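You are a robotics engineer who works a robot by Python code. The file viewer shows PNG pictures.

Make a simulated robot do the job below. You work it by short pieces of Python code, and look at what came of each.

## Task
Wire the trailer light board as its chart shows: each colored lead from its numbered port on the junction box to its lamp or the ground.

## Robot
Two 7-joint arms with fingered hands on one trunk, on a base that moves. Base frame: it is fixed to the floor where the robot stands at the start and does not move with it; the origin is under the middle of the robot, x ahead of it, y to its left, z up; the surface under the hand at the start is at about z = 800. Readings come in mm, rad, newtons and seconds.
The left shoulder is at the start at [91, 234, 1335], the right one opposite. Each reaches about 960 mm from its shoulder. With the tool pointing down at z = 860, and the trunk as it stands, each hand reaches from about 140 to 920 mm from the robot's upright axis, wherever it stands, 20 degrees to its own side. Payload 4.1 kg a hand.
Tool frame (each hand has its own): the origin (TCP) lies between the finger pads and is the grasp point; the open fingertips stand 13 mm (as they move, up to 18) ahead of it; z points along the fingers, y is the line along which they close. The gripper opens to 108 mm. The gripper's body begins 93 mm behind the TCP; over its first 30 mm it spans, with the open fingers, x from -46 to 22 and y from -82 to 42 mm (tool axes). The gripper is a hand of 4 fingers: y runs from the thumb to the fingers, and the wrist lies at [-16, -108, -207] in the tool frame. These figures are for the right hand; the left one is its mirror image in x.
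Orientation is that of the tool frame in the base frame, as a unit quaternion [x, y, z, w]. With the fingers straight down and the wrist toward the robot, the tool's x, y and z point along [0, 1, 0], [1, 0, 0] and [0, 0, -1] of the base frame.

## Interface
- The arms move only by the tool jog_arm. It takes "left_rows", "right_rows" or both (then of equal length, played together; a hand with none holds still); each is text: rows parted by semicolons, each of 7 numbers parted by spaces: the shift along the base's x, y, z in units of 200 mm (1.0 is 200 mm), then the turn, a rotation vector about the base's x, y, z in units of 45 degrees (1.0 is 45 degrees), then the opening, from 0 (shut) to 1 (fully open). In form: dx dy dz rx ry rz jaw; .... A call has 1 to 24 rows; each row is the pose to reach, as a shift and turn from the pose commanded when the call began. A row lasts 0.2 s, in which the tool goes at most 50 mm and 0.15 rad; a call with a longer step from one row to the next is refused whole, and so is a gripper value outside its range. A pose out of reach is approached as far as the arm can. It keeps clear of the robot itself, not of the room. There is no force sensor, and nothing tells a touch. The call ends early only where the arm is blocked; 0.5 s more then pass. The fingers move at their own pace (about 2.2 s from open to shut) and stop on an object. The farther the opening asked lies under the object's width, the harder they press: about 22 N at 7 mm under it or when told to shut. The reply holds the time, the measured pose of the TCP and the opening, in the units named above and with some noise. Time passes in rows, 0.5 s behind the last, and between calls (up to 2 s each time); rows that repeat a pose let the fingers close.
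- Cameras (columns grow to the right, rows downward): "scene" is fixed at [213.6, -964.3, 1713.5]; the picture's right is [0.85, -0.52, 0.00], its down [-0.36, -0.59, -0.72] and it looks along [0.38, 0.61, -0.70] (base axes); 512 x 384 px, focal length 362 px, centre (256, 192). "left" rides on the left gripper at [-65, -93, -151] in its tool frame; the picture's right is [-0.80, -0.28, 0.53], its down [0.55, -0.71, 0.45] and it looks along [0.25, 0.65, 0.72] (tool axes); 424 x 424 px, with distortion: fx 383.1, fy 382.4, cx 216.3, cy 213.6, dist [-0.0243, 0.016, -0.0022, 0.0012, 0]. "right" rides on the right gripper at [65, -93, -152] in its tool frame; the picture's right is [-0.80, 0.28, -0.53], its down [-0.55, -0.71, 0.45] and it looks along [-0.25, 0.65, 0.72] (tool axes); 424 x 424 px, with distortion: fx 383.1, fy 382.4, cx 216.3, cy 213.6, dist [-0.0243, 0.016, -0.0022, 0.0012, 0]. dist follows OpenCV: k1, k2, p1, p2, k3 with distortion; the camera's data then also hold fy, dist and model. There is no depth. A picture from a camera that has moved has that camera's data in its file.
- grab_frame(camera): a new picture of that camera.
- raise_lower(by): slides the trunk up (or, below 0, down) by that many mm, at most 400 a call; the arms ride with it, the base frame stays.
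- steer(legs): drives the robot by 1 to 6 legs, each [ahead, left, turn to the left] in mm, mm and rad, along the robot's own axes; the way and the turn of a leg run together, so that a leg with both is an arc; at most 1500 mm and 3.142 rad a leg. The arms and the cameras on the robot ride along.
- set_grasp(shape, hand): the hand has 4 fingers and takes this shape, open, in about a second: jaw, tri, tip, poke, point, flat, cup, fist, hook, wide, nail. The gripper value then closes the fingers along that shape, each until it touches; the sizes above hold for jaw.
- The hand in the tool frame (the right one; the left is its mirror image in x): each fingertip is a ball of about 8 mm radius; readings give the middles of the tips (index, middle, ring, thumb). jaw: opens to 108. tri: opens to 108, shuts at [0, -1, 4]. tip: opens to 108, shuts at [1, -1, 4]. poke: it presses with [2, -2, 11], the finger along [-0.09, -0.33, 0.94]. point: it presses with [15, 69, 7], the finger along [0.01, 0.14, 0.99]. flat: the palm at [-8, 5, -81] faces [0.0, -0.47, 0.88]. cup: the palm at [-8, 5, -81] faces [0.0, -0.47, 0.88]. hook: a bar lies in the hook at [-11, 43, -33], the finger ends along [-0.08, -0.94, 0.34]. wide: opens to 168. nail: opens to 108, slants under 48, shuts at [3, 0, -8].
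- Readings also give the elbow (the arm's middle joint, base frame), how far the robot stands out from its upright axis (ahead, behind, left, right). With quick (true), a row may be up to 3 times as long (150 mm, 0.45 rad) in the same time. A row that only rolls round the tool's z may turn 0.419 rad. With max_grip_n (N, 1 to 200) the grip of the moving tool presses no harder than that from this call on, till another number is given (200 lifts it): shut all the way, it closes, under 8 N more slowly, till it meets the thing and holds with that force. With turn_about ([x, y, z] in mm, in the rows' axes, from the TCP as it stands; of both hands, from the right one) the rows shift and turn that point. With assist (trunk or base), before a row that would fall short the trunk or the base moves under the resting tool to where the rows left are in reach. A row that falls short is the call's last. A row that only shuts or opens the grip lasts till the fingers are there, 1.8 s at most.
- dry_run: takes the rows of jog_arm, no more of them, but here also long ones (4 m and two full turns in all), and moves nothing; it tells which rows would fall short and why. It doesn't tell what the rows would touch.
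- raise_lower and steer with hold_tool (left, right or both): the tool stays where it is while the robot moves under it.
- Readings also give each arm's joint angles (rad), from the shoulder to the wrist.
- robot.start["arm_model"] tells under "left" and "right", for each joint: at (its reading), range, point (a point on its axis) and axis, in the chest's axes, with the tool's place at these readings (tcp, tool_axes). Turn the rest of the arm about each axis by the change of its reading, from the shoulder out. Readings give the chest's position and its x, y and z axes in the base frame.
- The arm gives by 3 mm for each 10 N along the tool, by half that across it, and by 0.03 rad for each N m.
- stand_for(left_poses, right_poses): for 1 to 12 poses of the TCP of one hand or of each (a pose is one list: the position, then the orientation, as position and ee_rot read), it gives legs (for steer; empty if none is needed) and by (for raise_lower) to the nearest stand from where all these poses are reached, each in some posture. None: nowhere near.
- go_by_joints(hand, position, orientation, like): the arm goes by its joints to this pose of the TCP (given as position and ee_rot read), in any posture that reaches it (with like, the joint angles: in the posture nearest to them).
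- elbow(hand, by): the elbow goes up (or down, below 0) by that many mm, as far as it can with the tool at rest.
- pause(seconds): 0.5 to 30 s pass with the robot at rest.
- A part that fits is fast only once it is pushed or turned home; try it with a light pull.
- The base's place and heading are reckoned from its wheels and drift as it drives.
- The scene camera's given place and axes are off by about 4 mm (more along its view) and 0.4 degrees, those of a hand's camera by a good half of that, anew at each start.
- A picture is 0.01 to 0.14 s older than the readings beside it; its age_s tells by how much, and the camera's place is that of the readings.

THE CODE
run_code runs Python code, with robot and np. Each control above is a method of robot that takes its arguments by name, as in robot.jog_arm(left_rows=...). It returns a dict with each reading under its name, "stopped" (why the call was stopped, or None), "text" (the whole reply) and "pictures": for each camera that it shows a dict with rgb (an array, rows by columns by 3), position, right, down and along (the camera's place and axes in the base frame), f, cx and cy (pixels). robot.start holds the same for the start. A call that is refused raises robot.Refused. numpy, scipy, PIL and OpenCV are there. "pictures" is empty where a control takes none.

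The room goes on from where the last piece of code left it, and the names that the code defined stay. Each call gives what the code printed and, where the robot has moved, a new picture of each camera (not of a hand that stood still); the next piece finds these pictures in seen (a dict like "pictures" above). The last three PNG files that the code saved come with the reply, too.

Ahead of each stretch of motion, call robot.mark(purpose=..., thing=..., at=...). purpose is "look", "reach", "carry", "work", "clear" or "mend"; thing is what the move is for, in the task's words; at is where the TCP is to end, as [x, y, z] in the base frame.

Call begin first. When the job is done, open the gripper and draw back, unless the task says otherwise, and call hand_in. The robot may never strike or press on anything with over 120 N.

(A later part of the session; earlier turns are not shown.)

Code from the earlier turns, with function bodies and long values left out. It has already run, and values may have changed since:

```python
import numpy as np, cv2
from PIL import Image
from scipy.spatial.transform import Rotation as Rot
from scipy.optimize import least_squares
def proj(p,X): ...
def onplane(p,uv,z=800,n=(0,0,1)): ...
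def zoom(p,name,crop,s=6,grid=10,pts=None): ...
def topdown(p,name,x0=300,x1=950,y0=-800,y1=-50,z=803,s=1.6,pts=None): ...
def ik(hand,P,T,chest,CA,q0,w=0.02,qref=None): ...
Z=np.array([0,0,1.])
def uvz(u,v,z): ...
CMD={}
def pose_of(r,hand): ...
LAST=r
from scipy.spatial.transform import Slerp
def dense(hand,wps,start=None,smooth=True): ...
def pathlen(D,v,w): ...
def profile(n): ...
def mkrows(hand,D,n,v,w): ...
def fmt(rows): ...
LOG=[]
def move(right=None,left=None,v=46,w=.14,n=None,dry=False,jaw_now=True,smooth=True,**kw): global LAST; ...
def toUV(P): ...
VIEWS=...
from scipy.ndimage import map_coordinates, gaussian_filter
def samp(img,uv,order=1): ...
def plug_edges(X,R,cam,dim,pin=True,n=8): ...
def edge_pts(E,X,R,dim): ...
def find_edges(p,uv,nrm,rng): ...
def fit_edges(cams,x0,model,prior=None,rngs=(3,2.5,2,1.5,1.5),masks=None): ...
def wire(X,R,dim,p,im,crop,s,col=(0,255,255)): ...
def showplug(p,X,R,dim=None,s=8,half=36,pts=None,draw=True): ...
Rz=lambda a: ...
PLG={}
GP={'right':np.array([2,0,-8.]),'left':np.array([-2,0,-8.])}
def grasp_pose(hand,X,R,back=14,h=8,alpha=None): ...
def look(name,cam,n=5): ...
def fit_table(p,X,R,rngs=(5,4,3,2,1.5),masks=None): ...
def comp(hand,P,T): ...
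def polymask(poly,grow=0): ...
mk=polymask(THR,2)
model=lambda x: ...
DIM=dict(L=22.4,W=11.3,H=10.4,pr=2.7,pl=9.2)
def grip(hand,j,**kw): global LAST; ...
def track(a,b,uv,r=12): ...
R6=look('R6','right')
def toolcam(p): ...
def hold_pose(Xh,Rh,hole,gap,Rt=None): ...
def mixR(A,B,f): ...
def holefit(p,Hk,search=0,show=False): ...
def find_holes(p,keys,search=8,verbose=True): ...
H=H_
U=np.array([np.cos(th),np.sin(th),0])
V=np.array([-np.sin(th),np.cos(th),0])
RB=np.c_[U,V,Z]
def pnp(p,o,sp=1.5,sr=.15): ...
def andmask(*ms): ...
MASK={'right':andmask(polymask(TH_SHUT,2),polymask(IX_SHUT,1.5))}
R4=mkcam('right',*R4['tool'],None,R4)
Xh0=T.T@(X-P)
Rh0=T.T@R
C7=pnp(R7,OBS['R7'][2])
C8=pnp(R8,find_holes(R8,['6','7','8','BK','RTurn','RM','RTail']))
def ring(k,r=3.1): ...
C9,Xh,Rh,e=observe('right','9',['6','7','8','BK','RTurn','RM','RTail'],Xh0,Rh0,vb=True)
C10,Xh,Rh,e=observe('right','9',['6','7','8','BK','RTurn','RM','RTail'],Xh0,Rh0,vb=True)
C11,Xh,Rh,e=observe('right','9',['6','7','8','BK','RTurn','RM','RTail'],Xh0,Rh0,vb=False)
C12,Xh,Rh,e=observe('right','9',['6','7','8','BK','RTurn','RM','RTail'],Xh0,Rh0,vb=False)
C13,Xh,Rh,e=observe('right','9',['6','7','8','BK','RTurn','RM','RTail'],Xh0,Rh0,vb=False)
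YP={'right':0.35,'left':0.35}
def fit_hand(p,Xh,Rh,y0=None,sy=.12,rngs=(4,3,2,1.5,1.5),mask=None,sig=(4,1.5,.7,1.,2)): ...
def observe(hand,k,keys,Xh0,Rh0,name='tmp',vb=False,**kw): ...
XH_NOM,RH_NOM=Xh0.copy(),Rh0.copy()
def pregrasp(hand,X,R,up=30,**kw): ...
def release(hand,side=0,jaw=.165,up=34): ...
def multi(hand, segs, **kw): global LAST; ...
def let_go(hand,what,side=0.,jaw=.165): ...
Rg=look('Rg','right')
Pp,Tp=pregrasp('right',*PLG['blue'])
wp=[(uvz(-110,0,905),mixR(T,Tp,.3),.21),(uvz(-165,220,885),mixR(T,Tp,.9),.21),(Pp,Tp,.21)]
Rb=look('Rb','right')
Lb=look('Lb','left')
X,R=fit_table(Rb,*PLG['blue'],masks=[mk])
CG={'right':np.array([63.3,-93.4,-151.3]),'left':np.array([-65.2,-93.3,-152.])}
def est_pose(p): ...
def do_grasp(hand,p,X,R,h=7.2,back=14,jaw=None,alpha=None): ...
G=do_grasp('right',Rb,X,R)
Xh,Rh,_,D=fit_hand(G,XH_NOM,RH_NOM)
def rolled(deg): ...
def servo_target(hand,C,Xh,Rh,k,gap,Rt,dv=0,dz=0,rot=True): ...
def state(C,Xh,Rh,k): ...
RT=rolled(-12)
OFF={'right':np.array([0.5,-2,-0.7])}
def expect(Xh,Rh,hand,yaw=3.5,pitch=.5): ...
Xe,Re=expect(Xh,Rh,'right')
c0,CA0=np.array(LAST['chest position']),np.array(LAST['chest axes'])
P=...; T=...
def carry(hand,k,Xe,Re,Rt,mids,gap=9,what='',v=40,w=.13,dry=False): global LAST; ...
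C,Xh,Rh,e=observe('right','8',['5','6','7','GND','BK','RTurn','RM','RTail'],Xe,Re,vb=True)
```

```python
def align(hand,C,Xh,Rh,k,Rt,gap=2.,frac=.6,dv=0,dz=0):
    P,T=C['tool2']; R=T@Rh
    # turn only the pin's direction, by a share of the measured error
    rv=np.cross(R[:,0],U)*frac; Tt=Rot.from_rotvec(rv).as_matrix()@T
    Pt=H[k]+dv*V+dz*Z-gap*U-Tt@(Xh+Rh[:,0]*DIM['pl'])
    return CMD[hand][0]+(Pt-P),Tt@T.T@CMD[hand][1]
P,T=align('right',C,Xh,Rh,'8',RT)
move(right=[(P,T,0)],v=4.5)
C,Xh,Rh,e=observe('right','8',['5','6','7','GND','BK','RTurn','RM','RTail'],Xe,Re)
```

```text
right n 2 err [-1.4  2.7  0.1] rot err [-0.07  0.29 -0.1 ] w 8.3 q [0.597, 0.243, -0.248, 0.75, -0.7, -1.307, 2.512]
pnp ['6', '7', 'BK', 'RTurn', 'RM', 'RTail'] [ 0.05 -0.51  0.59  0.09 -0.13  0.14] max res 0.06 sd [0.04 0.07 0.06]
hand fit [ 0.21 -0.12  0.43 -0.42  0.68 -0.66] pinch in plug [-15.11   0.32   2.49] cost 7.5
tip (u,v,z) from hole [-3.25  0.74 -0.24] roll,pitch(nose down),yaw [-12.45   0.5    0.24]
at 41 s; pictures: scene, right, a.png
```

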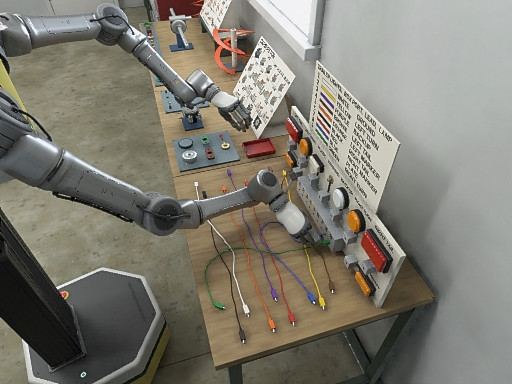

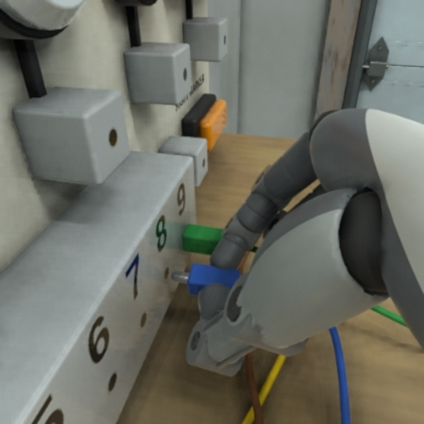

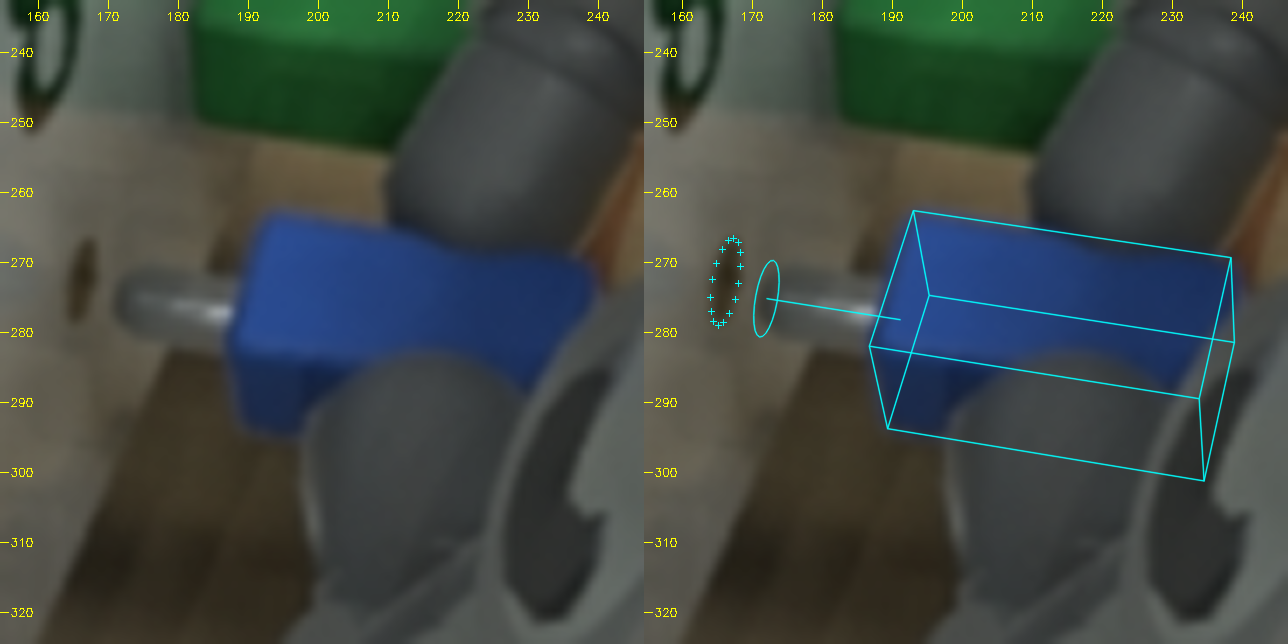

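```python
def push(hand,k,keys,Xe,Re,e,what,inside=5.5,over=7.):
    robot.mark(purpose="work",thing=what,at=(H[k]-12*U).round().tolist())
    P,T,_=CMD[hand]; lat=-e[1]*V-e[2]*Z; g=-e[0]
    move(**{hand:[(P+lat+max(g-1,.3)*U,T,0),(P+lat+(g+inside)*U,T,0)]},v=3.6,smooth=False)
    C,Xh,Rh,e1=observe(hand,k,keys,Xe,Re)
    if e1[0]<2.2 or np.hypot(e1[1],e1[2])>1.8:
        print('NOT ENTERED'); return C,Xh,Rh,e1,False
    P,T,_=CMD[hand]
    move(**{hand:[(P+(9.4-inside+over)*U,T,0)]},v=4.5)
    C,Xh,Rh,e2=observe(hand,k,keys,Xe,Re)
    return C,Xh,Rh,e2,True
keys=['5','6','7','GND','BK','RTurn','RM','RTail']
C,Xh,Rh,e,ok=push('right','8',keys,Xe,Re,e,"blue lead's plug into port 8")
```

```text
right n 4 err [-3.4  1.8  0.8] rot err [-0.22  0.05 -0.12] w 9.4 q [0.627, 0.244, -0.251, 0.695, -0.695, -1.286, 2.527]
pnp ['6', '7', 'BK', 'RTurn', 'RM', 'RTail'] [1.17 0.14 0.57 0.07 0.1  0.11] max res 0.12 sd [0.04 0.07 0.06]
hand fit [-0.79  0.75  0.66 -0.13 -0.37  2.72] pinch in plug [-14.06   0.31   2.53] cost 7.5
tip (u,v,z) from hole [3.69 1.01 0.85] roll,pitch(nose down),yaw [-12.31   0.15   3.72]
right n 4 err [-7.8  2.3  0.7] rot err [-0.26  0.1  -0.39] w 9.4 q [0.663, 0.241, -0.26, 0.62, -0.691, -1.26, 2.553]
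pnp ['6', '7', 'BK', 'RTurn', 'RM'] [1.2  1.12 0.02 0.09 0.09 0.14] max res 0.65 sd [0.04 0.09 0.06]
hand fit [-1.57  0.19  0.69 -0.35  1.76  0.6 ] pinch in plug [-13.36   0.33   2.01] cost 7.0
tip (u,v,z) from hole [9.28 0.31 0.05] roll,pitch(nose down),yaw [-12.55   1.82   0.94]
at 44 s; pictures: scene, right, a.png
```

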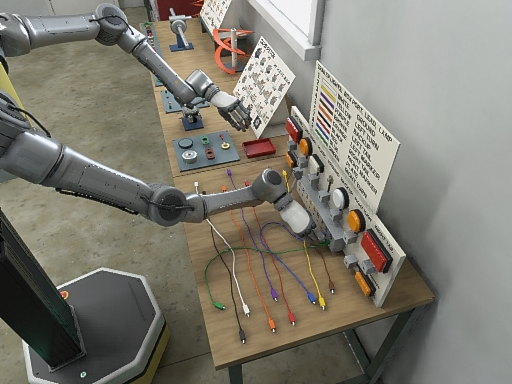

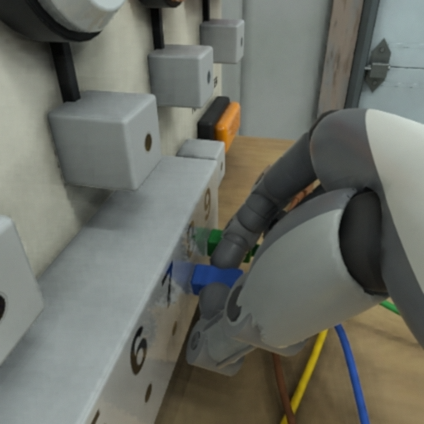

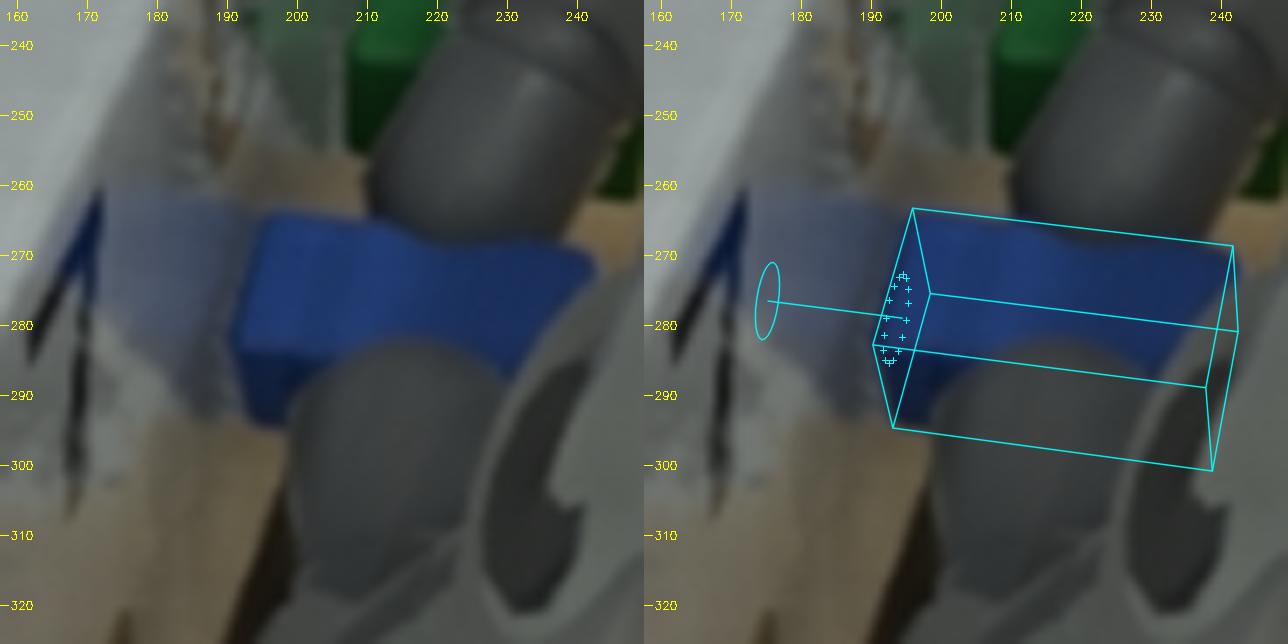

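```python
def let_go(hand,what,back=7.5,jaw=.15,out=None):
    P,T,_=CMD[hand]; P1=P-back*U; Pe=P1+(30*Z-16*U if out is None else out)
    robot.mark(purpose="clear",thing=what,at=Pe.round().tolist())
    multi(hand,[('path',[(P1,T,0)],5,.1),('jaw',jaw),('path',[(Pe,T,jaw)],16,.1)])
def fit_seated(p,k,Rt,keys):
    C=pnp(p,find_holes(p,keys,verbose=False)); return C
def to_pregrasp(hand,X,R,mids,what,jaw=.21,dry=False,**kw):
    Pp,Tp=pregrasp(hand,X,R,**kw); P,T,_=CMD[hand]
    if not dry: robot.mark(purpose="reach",thing=what,at=grasp_pose(hand,X,R)[0].round().tolist())
    wp=[(uvz(*m[:3]),mixR(T,Tp,m[3]),jaw) for m in mids]+[(Pp,Tp,jaw)]
    move(**{hand:wp},v=44,w=.14,dry=dry)
    if dry: return
    p=look('pre',hand)
    X2,R2_=fit_table(p,X,R,masks=[MKO[hand]]); print('plug moved',X2-X,'yaw',np.degrees(np.arctan2(R2_[1,0],R2_[0,0])),'uv',toUV(X2))
    Image.fromarray(showplug(p,X2,R2_,None,7,55)).save('a.png')
    return p,X2,R2_
MKO={'right':mk}
let_go('right',"blue lead's plug in port 8")
Rg=look('Rg','right'); zoom(Rg,'b.png',(100,200,330,400),3,20)
PLG['red']=fit_table(Rb,*PLG['red'],masks=[polymask([(193,340),(424,200),(424,285),(385,298),(322,346),(300,362),(180,424)],1)]); print(PLG['red'][0])
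p,X,R=to_pregrasp('right',*PLG['red'],[(-110,10,905,.35),(-165,160,885,.9)],"red lead's left plug")
S=look('S','scene'); topdown(S,'c.png',x0=300,x1=900,y0=-800,y1=0,s=1.5);
```

```text
right n 7 err [-2.3  1.7 -0.4] rot err [-0.02  0.15  0.04] w 17.0 q [0.567, 0.251, -0.216, 0.89, -0.7, -1.375, 2.419] clock 46.6
[ 700.98 -108.36  805.7 ]
right n 14 err [-1.1  2.2  1.4] rot err [-0.17  0.21 -0.14] w 21.3 q [0.342, 0.382, -0.637, 1.573, 0.154, -0.813, 1.335]
plug moved [0.6  1.15 0.  ] yaw 72.8278432042974 uv [-157.21  248.3   805.7 ]
at 50 s; pictures: scene, right, b.png, a.png, c.png
```

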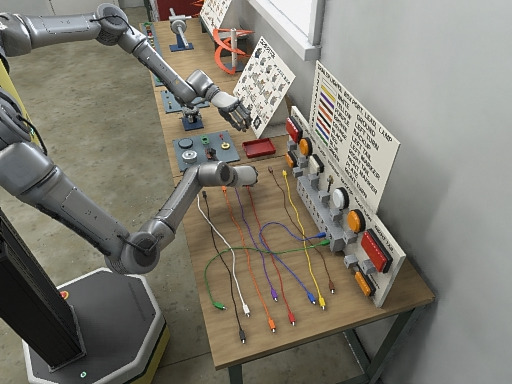

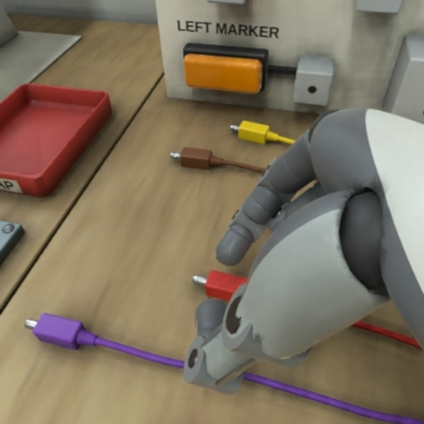

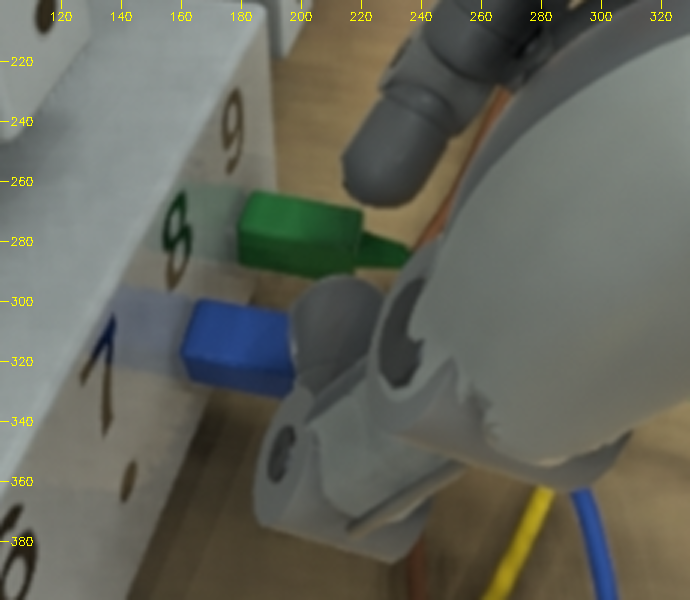

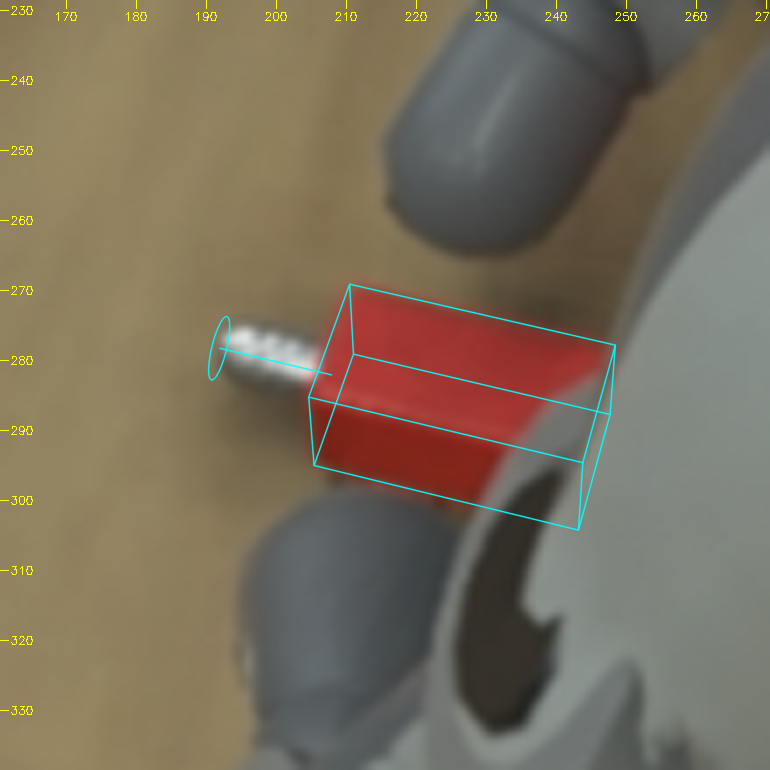

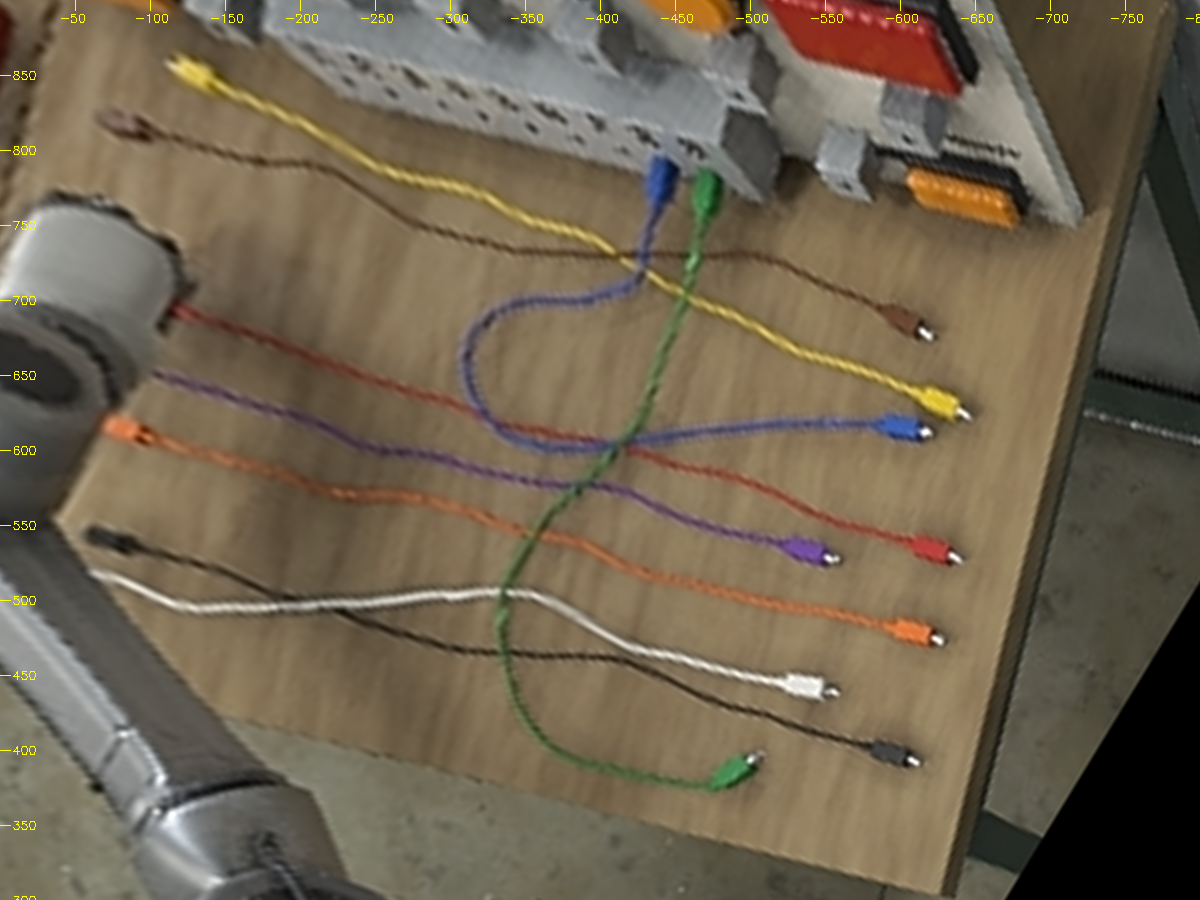

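```python
before={h:pose_of(LAST,h) for h in ('left','right')}
r=robot.raise_lower(by=-100,hold_tool='both'); LAST=r; print(r['text'])
for h in before: print(h,pose_of(r,h)[0]-before[h][0])
p=look('pre','right')
X,R=fit_table(p,X,R,masks=[MKO['right']],rngs=(8,6,4,3,2,1.5)); print(X)
Image.fromarray(showplug(p,X,R,None,7,55)).save('a.png')
```

```text
clock: 52.0
left_position: [762.1, 25.1, 943.6]
left_ee_rot: [0.949, 0.131, 0.153, 0.243]
left_width: 26.7
left_shape: jaw
left_fingertips: [[-8.0, 20.8, 4.0], [10.1, 20.9, 4.4], [26.9, 20.7, -0.2], [0.7, -22.1, 2.4]]
left_joint angles: [1.503, 0.766, -1.974, 1.487, 1.166, 0.363, 0.215]
left_elbow: [446.1, 383.6, 1248.8]
right_position: [681.7, -113.2, 832.9]
right_ee_rot: [0.769, 0.564, 0.242, -0.178]
right_width: 21.3
right_shape: nail
right_fingertips: [[2.0, 18.9, -7.3], [-9.3, -3.2, -51.1], [-27.0, -6.6, -60.2], [0.0, -18.5, -8.5]]
right_joint angles: [0.412, 0.463, -0.613, 1.806, 0.239, -1.056, 1.372]
right_elbow: [253.2, -380.3, 911.2]
trunk travel left (down, up): [-725.0, 215.0]
robot x, y, heading: [-1.5, -1.8, 0.001]
stands out: [802.0, 289.0, 469.0, 461.0]
chest position: [6.0, -0.4, 1220.5]
chest axes: [[1.0, 0.0, -0.0044], [0.0, 1.0, 0.0], [0.0044, 0.0, 1.0]]
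left [-1.6  0.  -0.3]
right [ 0.8 -1.4  0.7]
[ 702.1  -108.01  805.7 ]
at 52 s; pictures: scene, a.png
```

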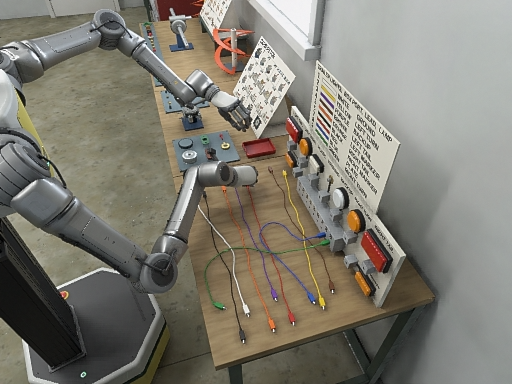

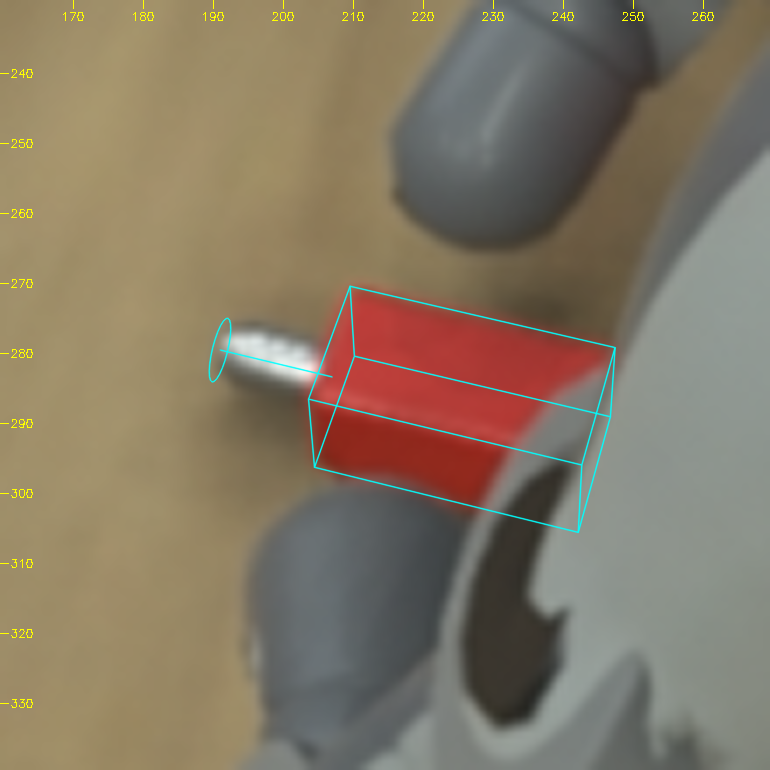

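```python
def pick(hand,p,X,R,**kw):
    G=do_grasp(hand,p,X,R,**kw)
    Xn,Rn=NOM[hand]
    Xh,Rh,_,D=fit_hand(G,Xn,Rn)
    Image.fromarray(showplug(toolcam(G),Xh,Rh,None,6,46,D[0][2][D[0][4]>.1])).save('b.png')
    pin=Rh.T@(GP[hand]-Xh); ok=7<LAST[hand+'_width']<14 and -17.5<pin[0]<-11.5 and pin[2]<4.2
    print('hold ok',ok)
    return Xh,Rh,ok
NOM={'right':(XH_NOM,RH_NOM)}
Xh,Rh,ok=pick('right',p,X,R)
if ok:
    Xe,Re=expect(Xh,Rh,'right',2.5)
    OFF['right']=np.array([0.3,-1.7,-0.4])
    carry('right','7',Xe,Re,RT,[(-185,180,925,.25),(-140,30,935,.8)],gap=7,what="red lead's plug to port 7")
    keys=['4','5','6','PL','GND','BK','RTurn','RM','RTail']
    C,Xh,Rh,e=observe('right','7',keys,Xe,Re,vb=True)
    print('offset',CMD['right'][0]-C['tool2'][0],LAST['right_elbow'])
```

```text
offset [ 0.25 -0.84 -2.28]
right n 6 err [-1.   1.1  3.6] rot err [-0.14 -0.08  0.23] w 11.9 q [0.419, 0.438, -0.614, 1.682, 0.241, -0.953, 1.339] clock 53.9
[[  3.1  12.7  -7.7]
 [  1.4 -14.   -9.2]]
hand fit [ 0.05 -0.19 -1.41 -0.42  0.48 -1.39] pinch in plug [-13.83   0.3    4.39] cost 4.7
hold ok False
at 54 s; pictures: scene, right, b.png
```

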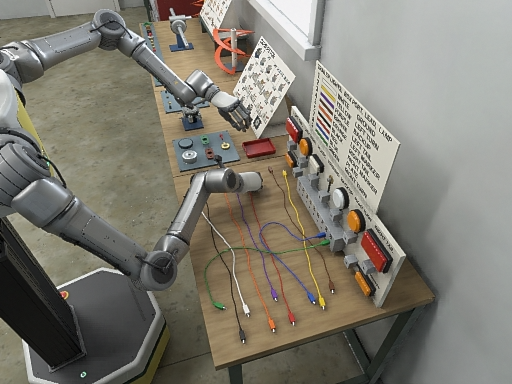

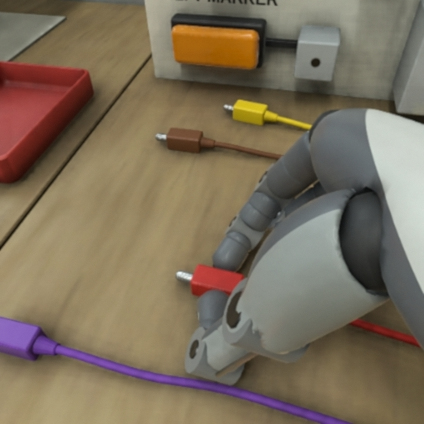

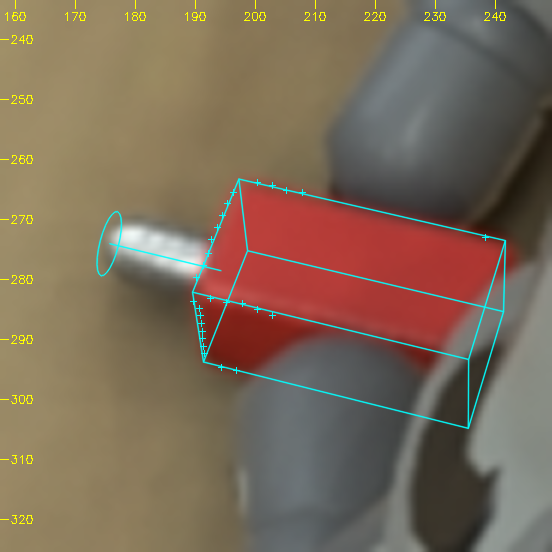

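```python
Xh,Rh,_,_=fit_hand(VIEWS['g'][0],XH_NOM,RH_NOM,y0=-.3)
Xe,Re=expect(Xh+[0,.6,0],Rh,'right',3.5)
OFF['right']=np.array([0.3,-1.7,-1.])
carry('right','7',Xe,Re,RT,[(-185,180,925,.25),(-140,30,935,.8)],gap=7,what="red lead's plug to port 7")
keys=['4','5','6','PL','GND','BK','RTurn','RM','RTail']
C,Xh,Rh,e=observe('right','7',keys,Xe,Re,vb=True)
print('offset',CMD['right'][0]-C['tool2'][0],LAST['right_elbow'])
```

```text
hand fit [-0.23  0.37 -0.49 -0.48  0.59 -1.7 ] pinch in plug [-13.54  -0.33   3.44] cost 4.1
right n 20 err [-1.4  3.   1.9] rot err [-0.19  0.02  0.02] w 7.9 q [0.6, 0.272, -0.258, 1.086, -0.63, -1.559, 2.283] clock 58.4
  5 [103.53 380.06] off [0.1  0.56] depth 0.74 ring 0.013 rad 3.13
  6 [135.92 318.86] off [0.3  0.23] depth 0.60 ring 0.017 rad 2.94
  GND [ 17.65 215.3 ] off [-0.85  0.28] depth 0.92 ring 0.002 rad 3.22
  BK [139.73 110.99] off [ 0.44 -0.73] depth 0.72 ring 0.007 rad 3.13
  RTurn [197.77  61.62] off [ 0.96 -1.23] depth 0.52 ring 0.032 rad 3.06
  RM [211.34 145.39] off [ 0.93 -0.82] depth 0.36 ring 0.042 rad 3.14
  RTail [232.38  32.35] off [ 1.14 -1.35] depth 0.30 ring 0.053 rad 3.34
pnp ['5', '6', 'GND', 'BK', 'RTurn', 'RM', 'RTail'] [ 0.34 -0.57 -0.54  0.17 -0.04  0.16] max res 0.07 sd [0.04 0.06 0.05]
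hand fit [0.68 0.78 0.8  0.01 0.13 3.4 ] pinch in plug [-14.26   0.31   2.62] cost 8.7
tip (u,v,z) from hole [-7.31  2.1   0.83] roll,pitch(nose down),yaw [-11.99   0.81   3.48]
offset [ 1.1  -2.47 -1.34] [324.7, -306.8, 928.9]
at 58 s; pictures: scene, right, a.png
```

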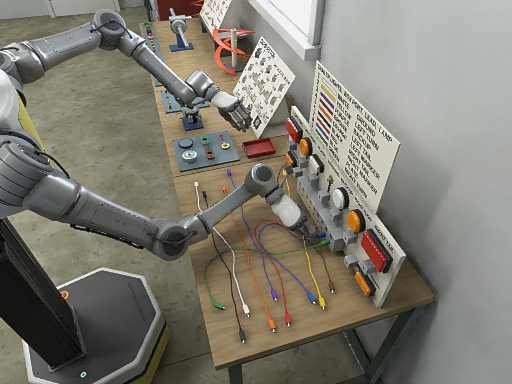

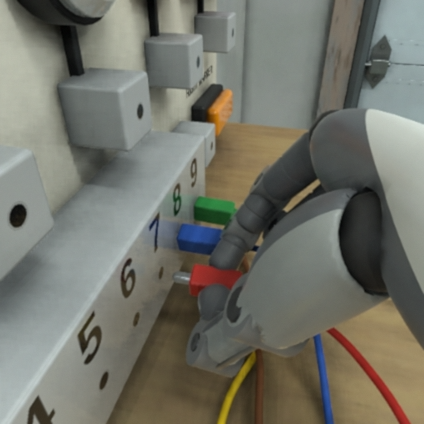

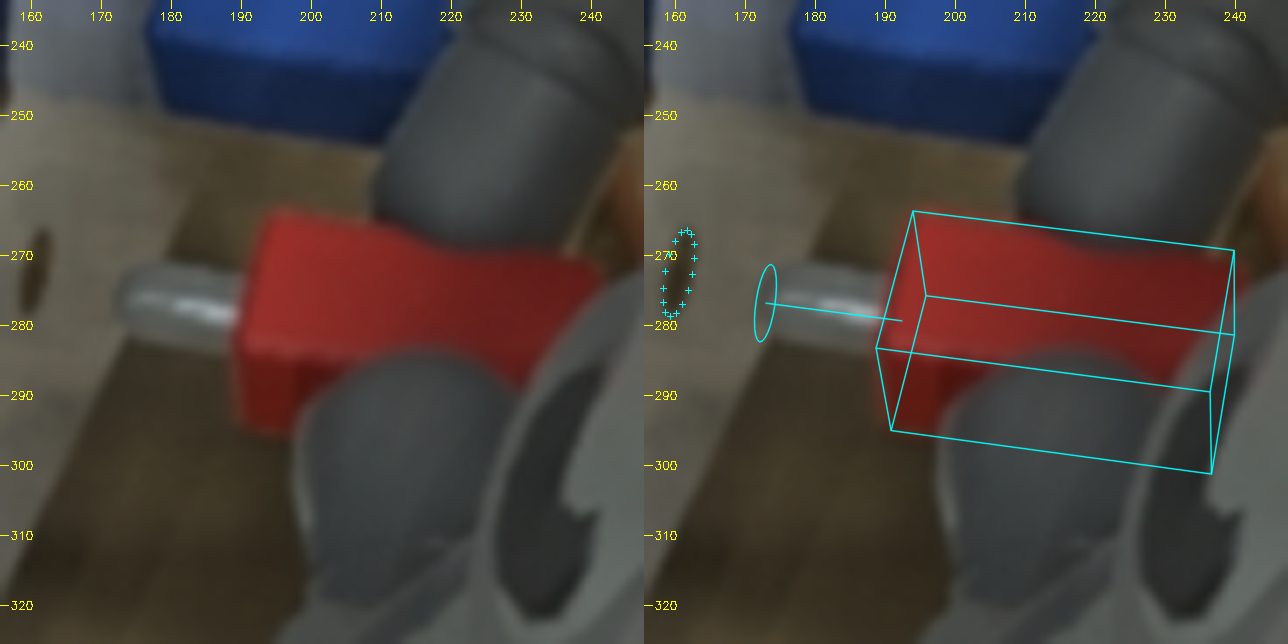

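```python
def insert(hand,C,Xh,Rh,k,keys,what,frac=.6,tol=1.3):
    P,T=align(hand,C,Xh,Rh,k,None,gap=1.8,frac=frac)
    move(**{hand:[(P,T,0)]},v=4.5)
    Xp,Rp=Xh,Rh
    C,Xh,Rh,e=observe(hand,k,keys,Xe,Re)
    Image.open('a.png').save('b.png')
    if np.hypot(e[1],e[2])>tol: print('NOT ALIGNED'); return C,Xh,Rh,e,False
    return push(hand,k,keys,Xe,Re,e,what)
C,Xh,Rh,e,ok=insert('right',C,Xh,Rh,'7',keys,"red lead's plug into port 7")
```

```text
right n 2 err [-2.3  0.7  0.5] rot err [-0.17  0.07 -0.05] w 8.3 q [0.635, 0.264, -0.255, 1.016, -0.637, -1.562, 2.327]
pnp ['5', '6', 'GND', 'BK', 'RTurn', 'RM'] [ 1.52  1.4   0.96  0.01  0.03 -0.03] max res 0.13 sd [0.04 0.06 0.05]
hand fit [ 0.71 -0.11 -0.54  0.24  1.15 -0.26] pinch in plug [-14.36   0.31   3.7 ] cost 9.8
tip (u,v,z) from hole [-1.42 -2.17 -1.08] roll,pitch(nose down),yaw [-11.93   0.63  -2.66]
NOT ALIGNED
at 59 s; pictures: scene, right, a.png, b.png
```

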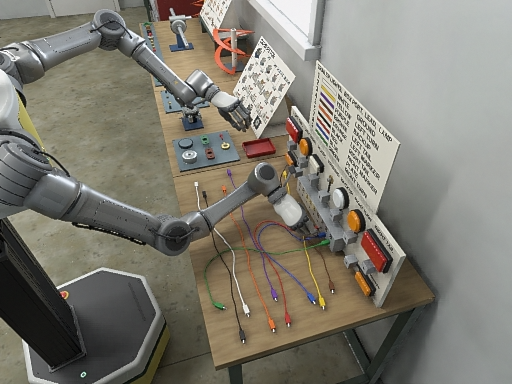

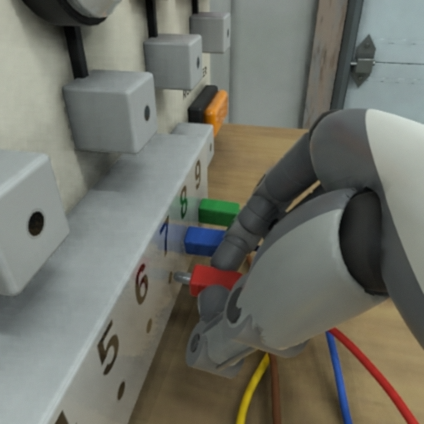

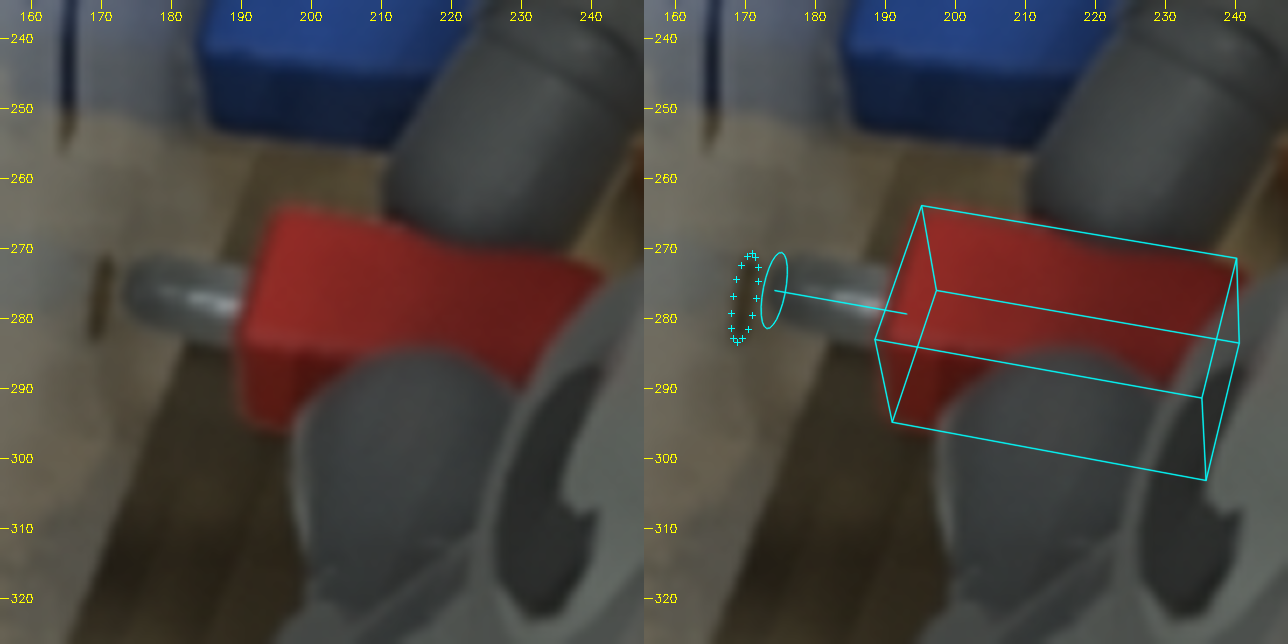

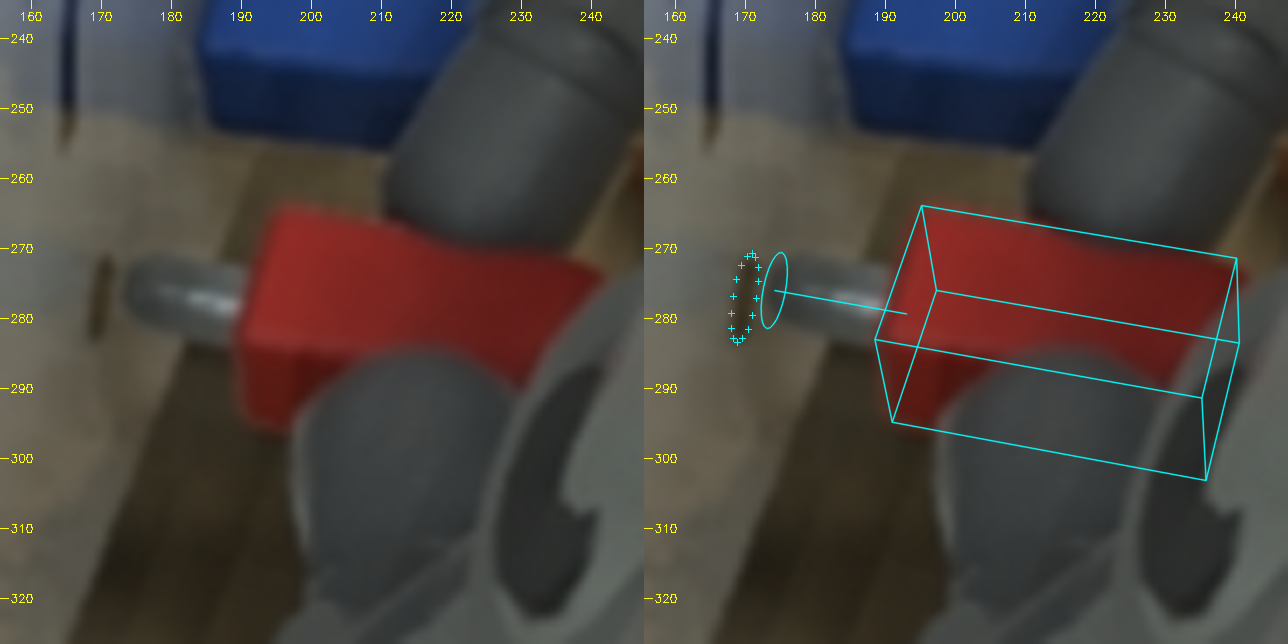

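```python
def find_edges2(p,uv,nrm,rng):
    e,w=find_edges(p,uv,nrm,rng)
    t=np.arange(-3.25,3.26,.25); c=e if rng>1.6 else uv
    Sx=samp(p['rgb'],c[:,None,:]+nrm[:,None,:]*t[None,:,None],1)
    a=Sx[:,t<-2.2].mean(1); b=Sx[:,t>2.2].mean(1); d=a-b; n2=(d*d).sum(1)+1e-6
    m=abs(t)<2.3; al=np.clip(((Sx[:,m]-b[:,None])*d[:,None]).sum(2)/n2[:,None],-.1,1.1)
    off=(al.sum(1)-m.sum()/2)*.25
    return c+nrm*off[:,None],np.clip(np.sqrt(n2)/30,0,1)
def pin_obs(p,X,R,rng):
    s=np.linspace(2.8,7,6); Q=X+s[:,None]*R[:,0]; uv=proj(p,Q); tg=uv[-1]-uv[0]; tg/=np.linalg.norm(tg); nr=np.array([-tg[1],tg[0]])
    r=DIM['pr']*p['f']/((Q[2]-p['position'])@p['along']); t=np.arange(-12,12.01,.25)
    Sx=samp(p['rgb'],uv[:,None,:]+nr*t[None,:,None],3); g=np.linalg.norm(np.gradient(Sx,axis=1),axis=2)*4
    g=np.log1p(g/4).mean(0); cs=np.arange(-rng,rng+.01,.05)
    sc=np.interp(cs-r,t,g)+np.interp(cs+r,t,g); sc=gaussian_filter(sc,6)-.03*cs**2
    c=cs[sc.argmax()]; return uv.mean(0)+c*nr,nr,s.mean()
IXP={'right':[(209,255),(211,266),(222,271),(231,273),(236,262),(230,230)]}
THP={'right':[(197,330),(197,300),(202,289),(210,283.5),(220,283),(228,287),(231,283),(238,277),(245,273),(255,250),(424,200),(424,424),(180,424)]}
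MASK={'right':andmask(polymask(THP['right'],2),polymask(IXP['right'],2))}
def fit_hand(p,Xh,Rh,y0=None,sy=.1,rngs=(4,3,2,1.5,1.5),mask=None,sig=(4,1.5,.7,1.,3),vb=True):
    h=p['hand']; pc=toolcam(p); G=GP[h]; y0=YP[h] if y0 is None else y0; mask=mask or MASK[h]
    def model(x): return Xh+Rh@x[:3],Rh@Rot.from_rotvec(np.radians(x[3:6])).as_matrix(),DIM
    def ycen(x):
        X,R,_=model(x); return (X+R[:,0]*((G-X)@R[:,0]))[1]
    x=np.zeros(6)
    for rng in rngs:
        X,R,dim=model(x); E=plug_edges(X,R,pc,dim,n=10); Q,Dd=edge_pts(E,X,R,dim)
        uv=proj(pc,Q); tg=proj(pc,Q+Dd)-uv; tg/=np.linalg.norm(tg,axis=1)[:,None]; nr=np.c_[-tg[:,1],tg[:,0]]
        e,w=find_edges2(pc,uv,nr,rng); w=w*E[:,6]*mask(Q,uv)
        w=w*np.where(E[:,3]==1,1,np.where(E[:,4]==1,.6,.4))
        pu,pn,ps=pin_obs(pc,X,R,min(rng+.5,4))
        def f(x):
            X,R,dim=model(x)
            return np.r_[((proj(pc,edge_pts(E,X,R,dim)[0])-e)*nr).sum(1)*w/.4,(proj(pc,X+ps*R[:,0])[0]-pu)@pn/.2,
                x[0]/sig[0],x[2]/sig[1],x[3]/sig[2],x[4]/sig[3],x[5]/sig[4],(ycen(x)-y0)/sy]
        s=least_squares(f,x,loss='soft_l1',x_scale='jac',max_nfev=30); x=s.x
    X,R,dim=model(x); rel=np.degrees(Rot.from_matrix(NOM[h][1].T@R).as_rotvec())
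    if vb: print('hand fit: angles to nominal',rel,'pinch in plug',R.T@(G-X),'cost %.1f'%s.cost,'pin res %.2f'%((proj(pc,X+ps*R[:,0])[0]-pu)@pn))
    return X,R,dim,[(pc,E,np.vstack([e,pu]),nr,np.r_[w,1])]
ims=[]
fit_hand(R4,XH_NOM,RH_NOM,y0=.2,mask=mk)
for nm,c in (('R6',R6),('R7',C7),('8',C8),('9',C9),('10',C10),('11',C11),('12',C12),('13',C13)):
    Xh,Rh,_,D=fit_hand(c,XH_NOM,RH_NOM)
    if 'tool2' in c: state(c,Xh,Rh,'9')
    if nm in('8','12'): ims.append(showplug(toolcam(c),Xh,Rh,None,7,42,D[0][2][D[0][4]>.1]))
print('red'); Xh,Rh,_,D=fit_hand(C,Xe,Re); X,R,e,a=state(C,Xh,Rh,'7'); ims.append(showplug(toolcam(C),Xh,Rh,None,7,42,D[0][2][D[0][4]>.1]))
Image.fromarray(np.hstack(ims)).save('a.png')
P,T=C['tool2']; print('index tip rel. port 8',RB.T@(P+T@C['tips'][0]-H['8']),C['tips'])
```

```text
hand fit: angles to nominal [-0.22  0.21  0.46] pinch in plug [-13.61   0.21   2.7 ] cost 6.8 pin res 0.97
hand fit: angles to nominal [-0.21  0.25  1.96] pinch in plug [-14.42   0.34   3.11] cost 2.7 pin res -0.05
hand fit: angles to nominal [-0.48  0.15  2.51] pinch in plug [-14.92   0.32   3.09] cost 3.6 pin res -0.05
tip (u,v,z) from hole [-17.09   2.63   0.9 ] roll,pitch(nose down),yaw [-0.64  0.34  2.09]
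hand fit: angles to nominal [-0.14  0.09  2.88] pinch in plug [-14.86   0.33   3.03] cost 3.1 pin res -0.07
tip (u,v,z) from hole [-1.39 -0.33  0.28] roll,pitch(nose down),yaw [ 1.   -1.92 -1.57]
hand fit: angles to nominal [-0.06 -0.01  3.3 ] pinch in plug [-14.28   0.35   2.74] cost 2.9 pin res -0.08
tip (u,v,z) from hole [4.52 0.26 0.54] roll,pitch(nose down),yaw [ 0.95 -2.05 -1.05]
hand fit: angles to nominal [-0.39  0.61  3.6 ] pinch in plug [-13.69   0.35   2.46] cost 3.0 pin res -0.04
tip (u,v,z) from hole [ 8.62 -0.04  0.44] roll,pitch(nose down),yaw [ 0.6  -1.38 -0.76]
hand fit: angles to nominal [-0.04  0.49  5.94] pinch in plug [-13.2    0.36   2.28] cost 12.2 pin res 1.80
tip (u,v,z) from hole [9.35 0.97 0.99] roll,pitch(nose down),yaw [ 0.88 -1.58  1.5 ]
hand fit: angles to nominal [-0.12  0.47  5.9 ] pinch in plug [-12.73   0.35   2.26] cost 6.4 pin res 0.54
tip (u,v,z) from hole [9.38 0.7  0.74] roll,pitch(nose down),yaw [ 0.79 -1.5   1.39]
hand fit: angles to nominal [-0.51  0.64  4.28] pinch in plug [-13.75   0.34   2.55] cost 4.0 pin res -0.09
tip (u,v,z) from hole [9.42 0.11 0.68] roll,pitch(nose down),yaw [ 0.52 -1.45 -0.04]
red
hand fit: angles to nominal [-0.31  0.92  1.35] pinch in plug [-14.43   0.32   4.03] cost 1.5 pin res -0.01
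tip (u,v,z) from hole [-1.26 -2.22 -0.83] roll,pitch(nose down),yaw [-12.02  -0.71  -2.56]
index tip rel. port 8 [-25.62  19.83   5.93] [[  3.2  10.6  -8.4]
 [ -8.8  -1.7 -62.8]
 [-27.1  -4.  -71.1]
 [  1.3 -13.3  -8.7]]
at 59 s; pictures: a.png
```

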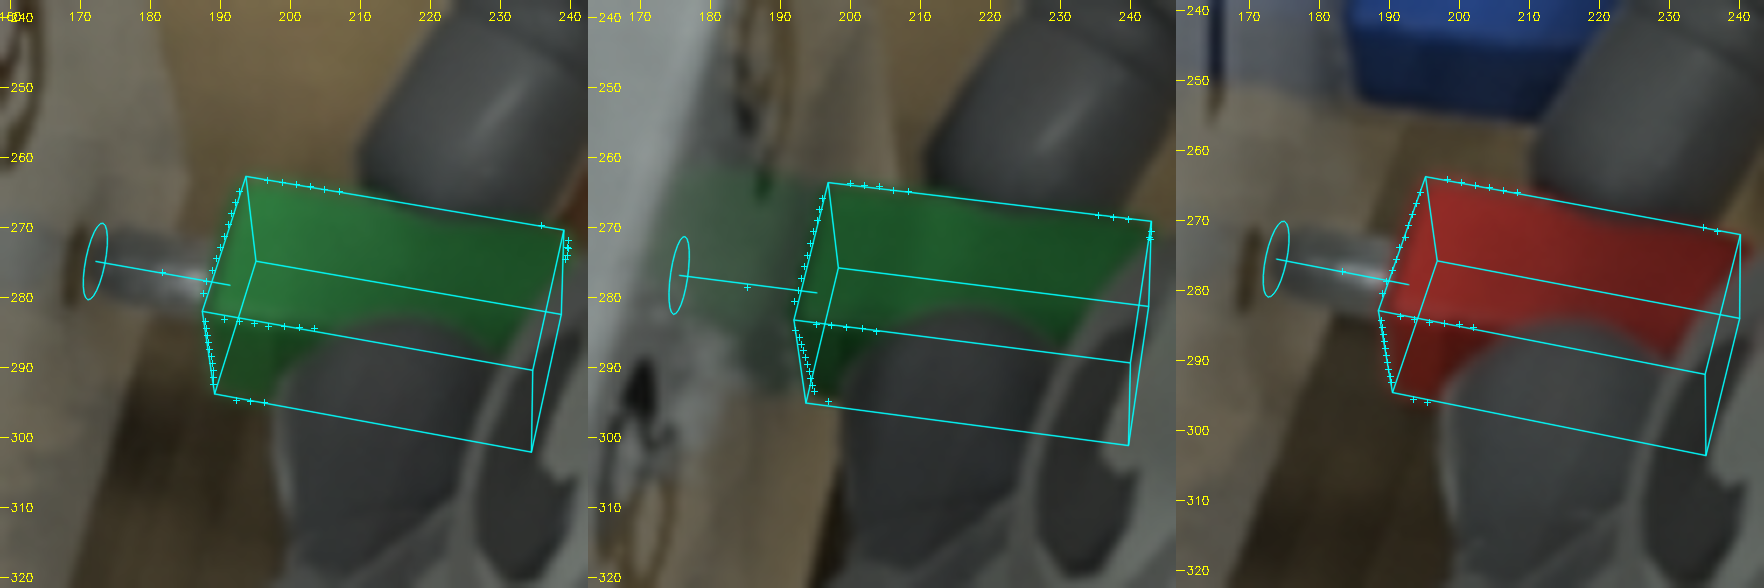

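```python
HP={'right':2.9,'left':2.9}; YP={'right':0.2,'left':0.2}
def fit_hand(p,Xh,Rh,y0=None,sy=.35,rngs=(4,3,2,1.5,1.5),mask=None,sig=(4,.55,.7,1.,3),vb=True,pin=True):
    h=p['hand']; pc=toolcam(p); G=GP[h]; y0=YP[h] if y0 is None else y0; mask=mask or MASK[h]
    def model(x): return Xh+Rh@x[:3],Rh@Rot.from_rotvec(np.radians(x[3:6])).as_matrix(),DIM
    def ycen(x):
        X,R,_=model(x); return (X+R[:,0]*((G-X)@R[:,0]))[1]
    x=np.zeros(6)
    for rng in rngs:
        X,R,dim=model(x); E=plug_edges(X,R,pc,dim,n=10); Q,Dd=edge_pts(E,X,R,dim)
        uv=proj(pc,Q); tg=proj(pc,Q+Dd)-uv; tg/=np.linalg.norm(tg,axis=1)[:,None]; nr=np.c_[-tg[:,1],tg[:,0]]
        e,w=find_edges2(pc,uv,nr,rng); w=w*E[:,6]*mask(Q,uv)
        w=w*np.where(E[:,3]==1,1,np.where(E[:,4]==1,.6,.4))
        pu,pn,ps=pin_obs(pc,X,R,min(rng+.5,4))
        def f(x):
            X,R,dim=model(x)
            return np.r_[((proj(pc,edge_pts(E,X,R,dim)[0])-e)*nr).sum(1)*w/.4,(proj(pc,X+ps*R[:,0])[0]-pu)@pn/.2*pin,
                x[0]/sig[0],((G-X)@R[:,2]-HP[h])/sig[1],x[3]/sig[2],x[4]/sig[3],x[5]/sig[4],(ycen(x)-y0)/sy]
        s=least_squares(f,x,loss='soft_l1',x_scale='jac',max_nfev=30); x=s.x
    X,R,dim=model(x); rel=np.degrees(Rot.from_matrix(NOM[h][1].T@R).as_rotvec())
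    if vb: print('hand fit: angles to nominal',rel,'pinch in plug',R.T@(G-X),'cost %.1f'%s.cost,'pin res %.2f'%((proj(pc,X+ps*R[:,0])[0]-pu)@pn))
    return X,R,dim,[(pc,E,np.vstack([e,pu]),nr,np.r_[w,1])]
HIST=[]
def observe(hand,k,keys,Xh0,Rh0,vb=False,**kw):
    p=look('tmp',hand); C=pnp(p,find_holes(p,keys,verbose=vb)); HIST.append((k,C))
    Xh,Rh,dim,D=fit_hand(p,Xh0,Rh0,**kw)
    X,R,e,a=state(C,Xh,Rh,k)
    a_=showplug(C,X,R,None,5,46,draw=False);b_=showplug(C,X,R,None,5,46,proj(C,ring(k)))
    STRIP.append(np.vstack([a_,b_])); Image.fromarray(np.hstack(STRIP[-3:])).save('a.png')
    return C,Xh,Rh,e
STRIP=[]
def push(hand,C,Xh,Rh,k,keys,what,inside=5.5,over=7.,frac=.6):
    robot.mark(purpose="work",thing=what,at=(H[k]-12*U).round().tolist())
    P,T=align(hand,C,Xh,Rh,k,None,gap=0,frac=frac)
    g=-state(C,Xh,Rh,k)[2][0]; g1=min(1.2,g-.2)
    segs=[('path',[(P-g1*U,T,0)],3.6,.05),('path',[(P+inside*U,T,0)],3.6,.05)]
    multi(hand,segs)
    C,Xh,Rh,e1=observe(hand,k,keys,Xh,Rh,pin=False)
    if e1[0]<2.2 or np.hypot(e1[1],e1[2])>1.8:
        print('NOT ENTERED'); return C,Xh,Rh,e1,False
    P,T,_=CMD[hand]
    move(**{hand:[(P+(9.4-inside+over)*U,T,0)]},v=4.5)
    C,Xh,Rh,e2=observe(hand,k,keys,Xh,Rh,pin=False)
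    return C,Xh,Rh,e2,e2[0]>8.7
Xh,Rh,_,D=fit_hand(C,Xe,Re)
C,Xh,Rh,e,ok=push('right',C,Xh,Rh,'7',keys,"red lead's plug into port 7")
```

```text
hand fit: angles to nominal [-0.29  0.99  1.22] pinch in plug [-14.2   -0.22   3.22] cost 1.9 pin res -0.00
tip (u,v,z) from hole [-1.47 -1.58 -0.17] roll,pitch(nose down),yaw [-11.99  -0.67  -2.71]
right n 3 err [-3.2  2.   1.7] rot err [-0.3   0.28 -0.19] w 8.5 q [0.641, 0.283, -0.283, 1.014, -0.602, -1.548, 2.314] clock 60.5
pnp ['5', '6', 'GND', 'BK', 'RTurn', 'RM'] [ 0.59  0.11  0.05  0.09 -0.07  0.15] max res 0.16 sd [0.04 0.06 0.05]
hand fit: angles to nominal [-0.23  1.05  2.47] pinch in plug [-13.41  -0.12   3.3 ] cost 2.1 pin res -0.21
tip (u,v,z) from hole [ 2.97 -0.05  0.05] roll,pitch(nose down),yaw [-12.04   0.15   0.16]
right n 4 err [-5.9  3.2  2. ] rot err [-0.41  0.29 -0.22] w 8.6 q [0.667, 0.281, -0.284, 0.962, -0.595, -1.525, 2.328]
pnp ['5', '6', 'GND', 'BK', 'RTurn'] [ 0.13 -0.26 -0.5   0.17 -0.12  0.13] max res 0.10 sd [0.04 0.06 0.05]
hand fit: angles to nominal [-0.3   1.21  2.54] pinch in plug [-12.33   0.02   3.23] cost 2.0 pin res 1.14
tip (u,v,z) from hole [ 9.55 -0.14 -0.15] roll,pitch(nose down),yaw [-12.13   0.28   0.15]
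at 62 s; pictures: scene, right, a.png
```

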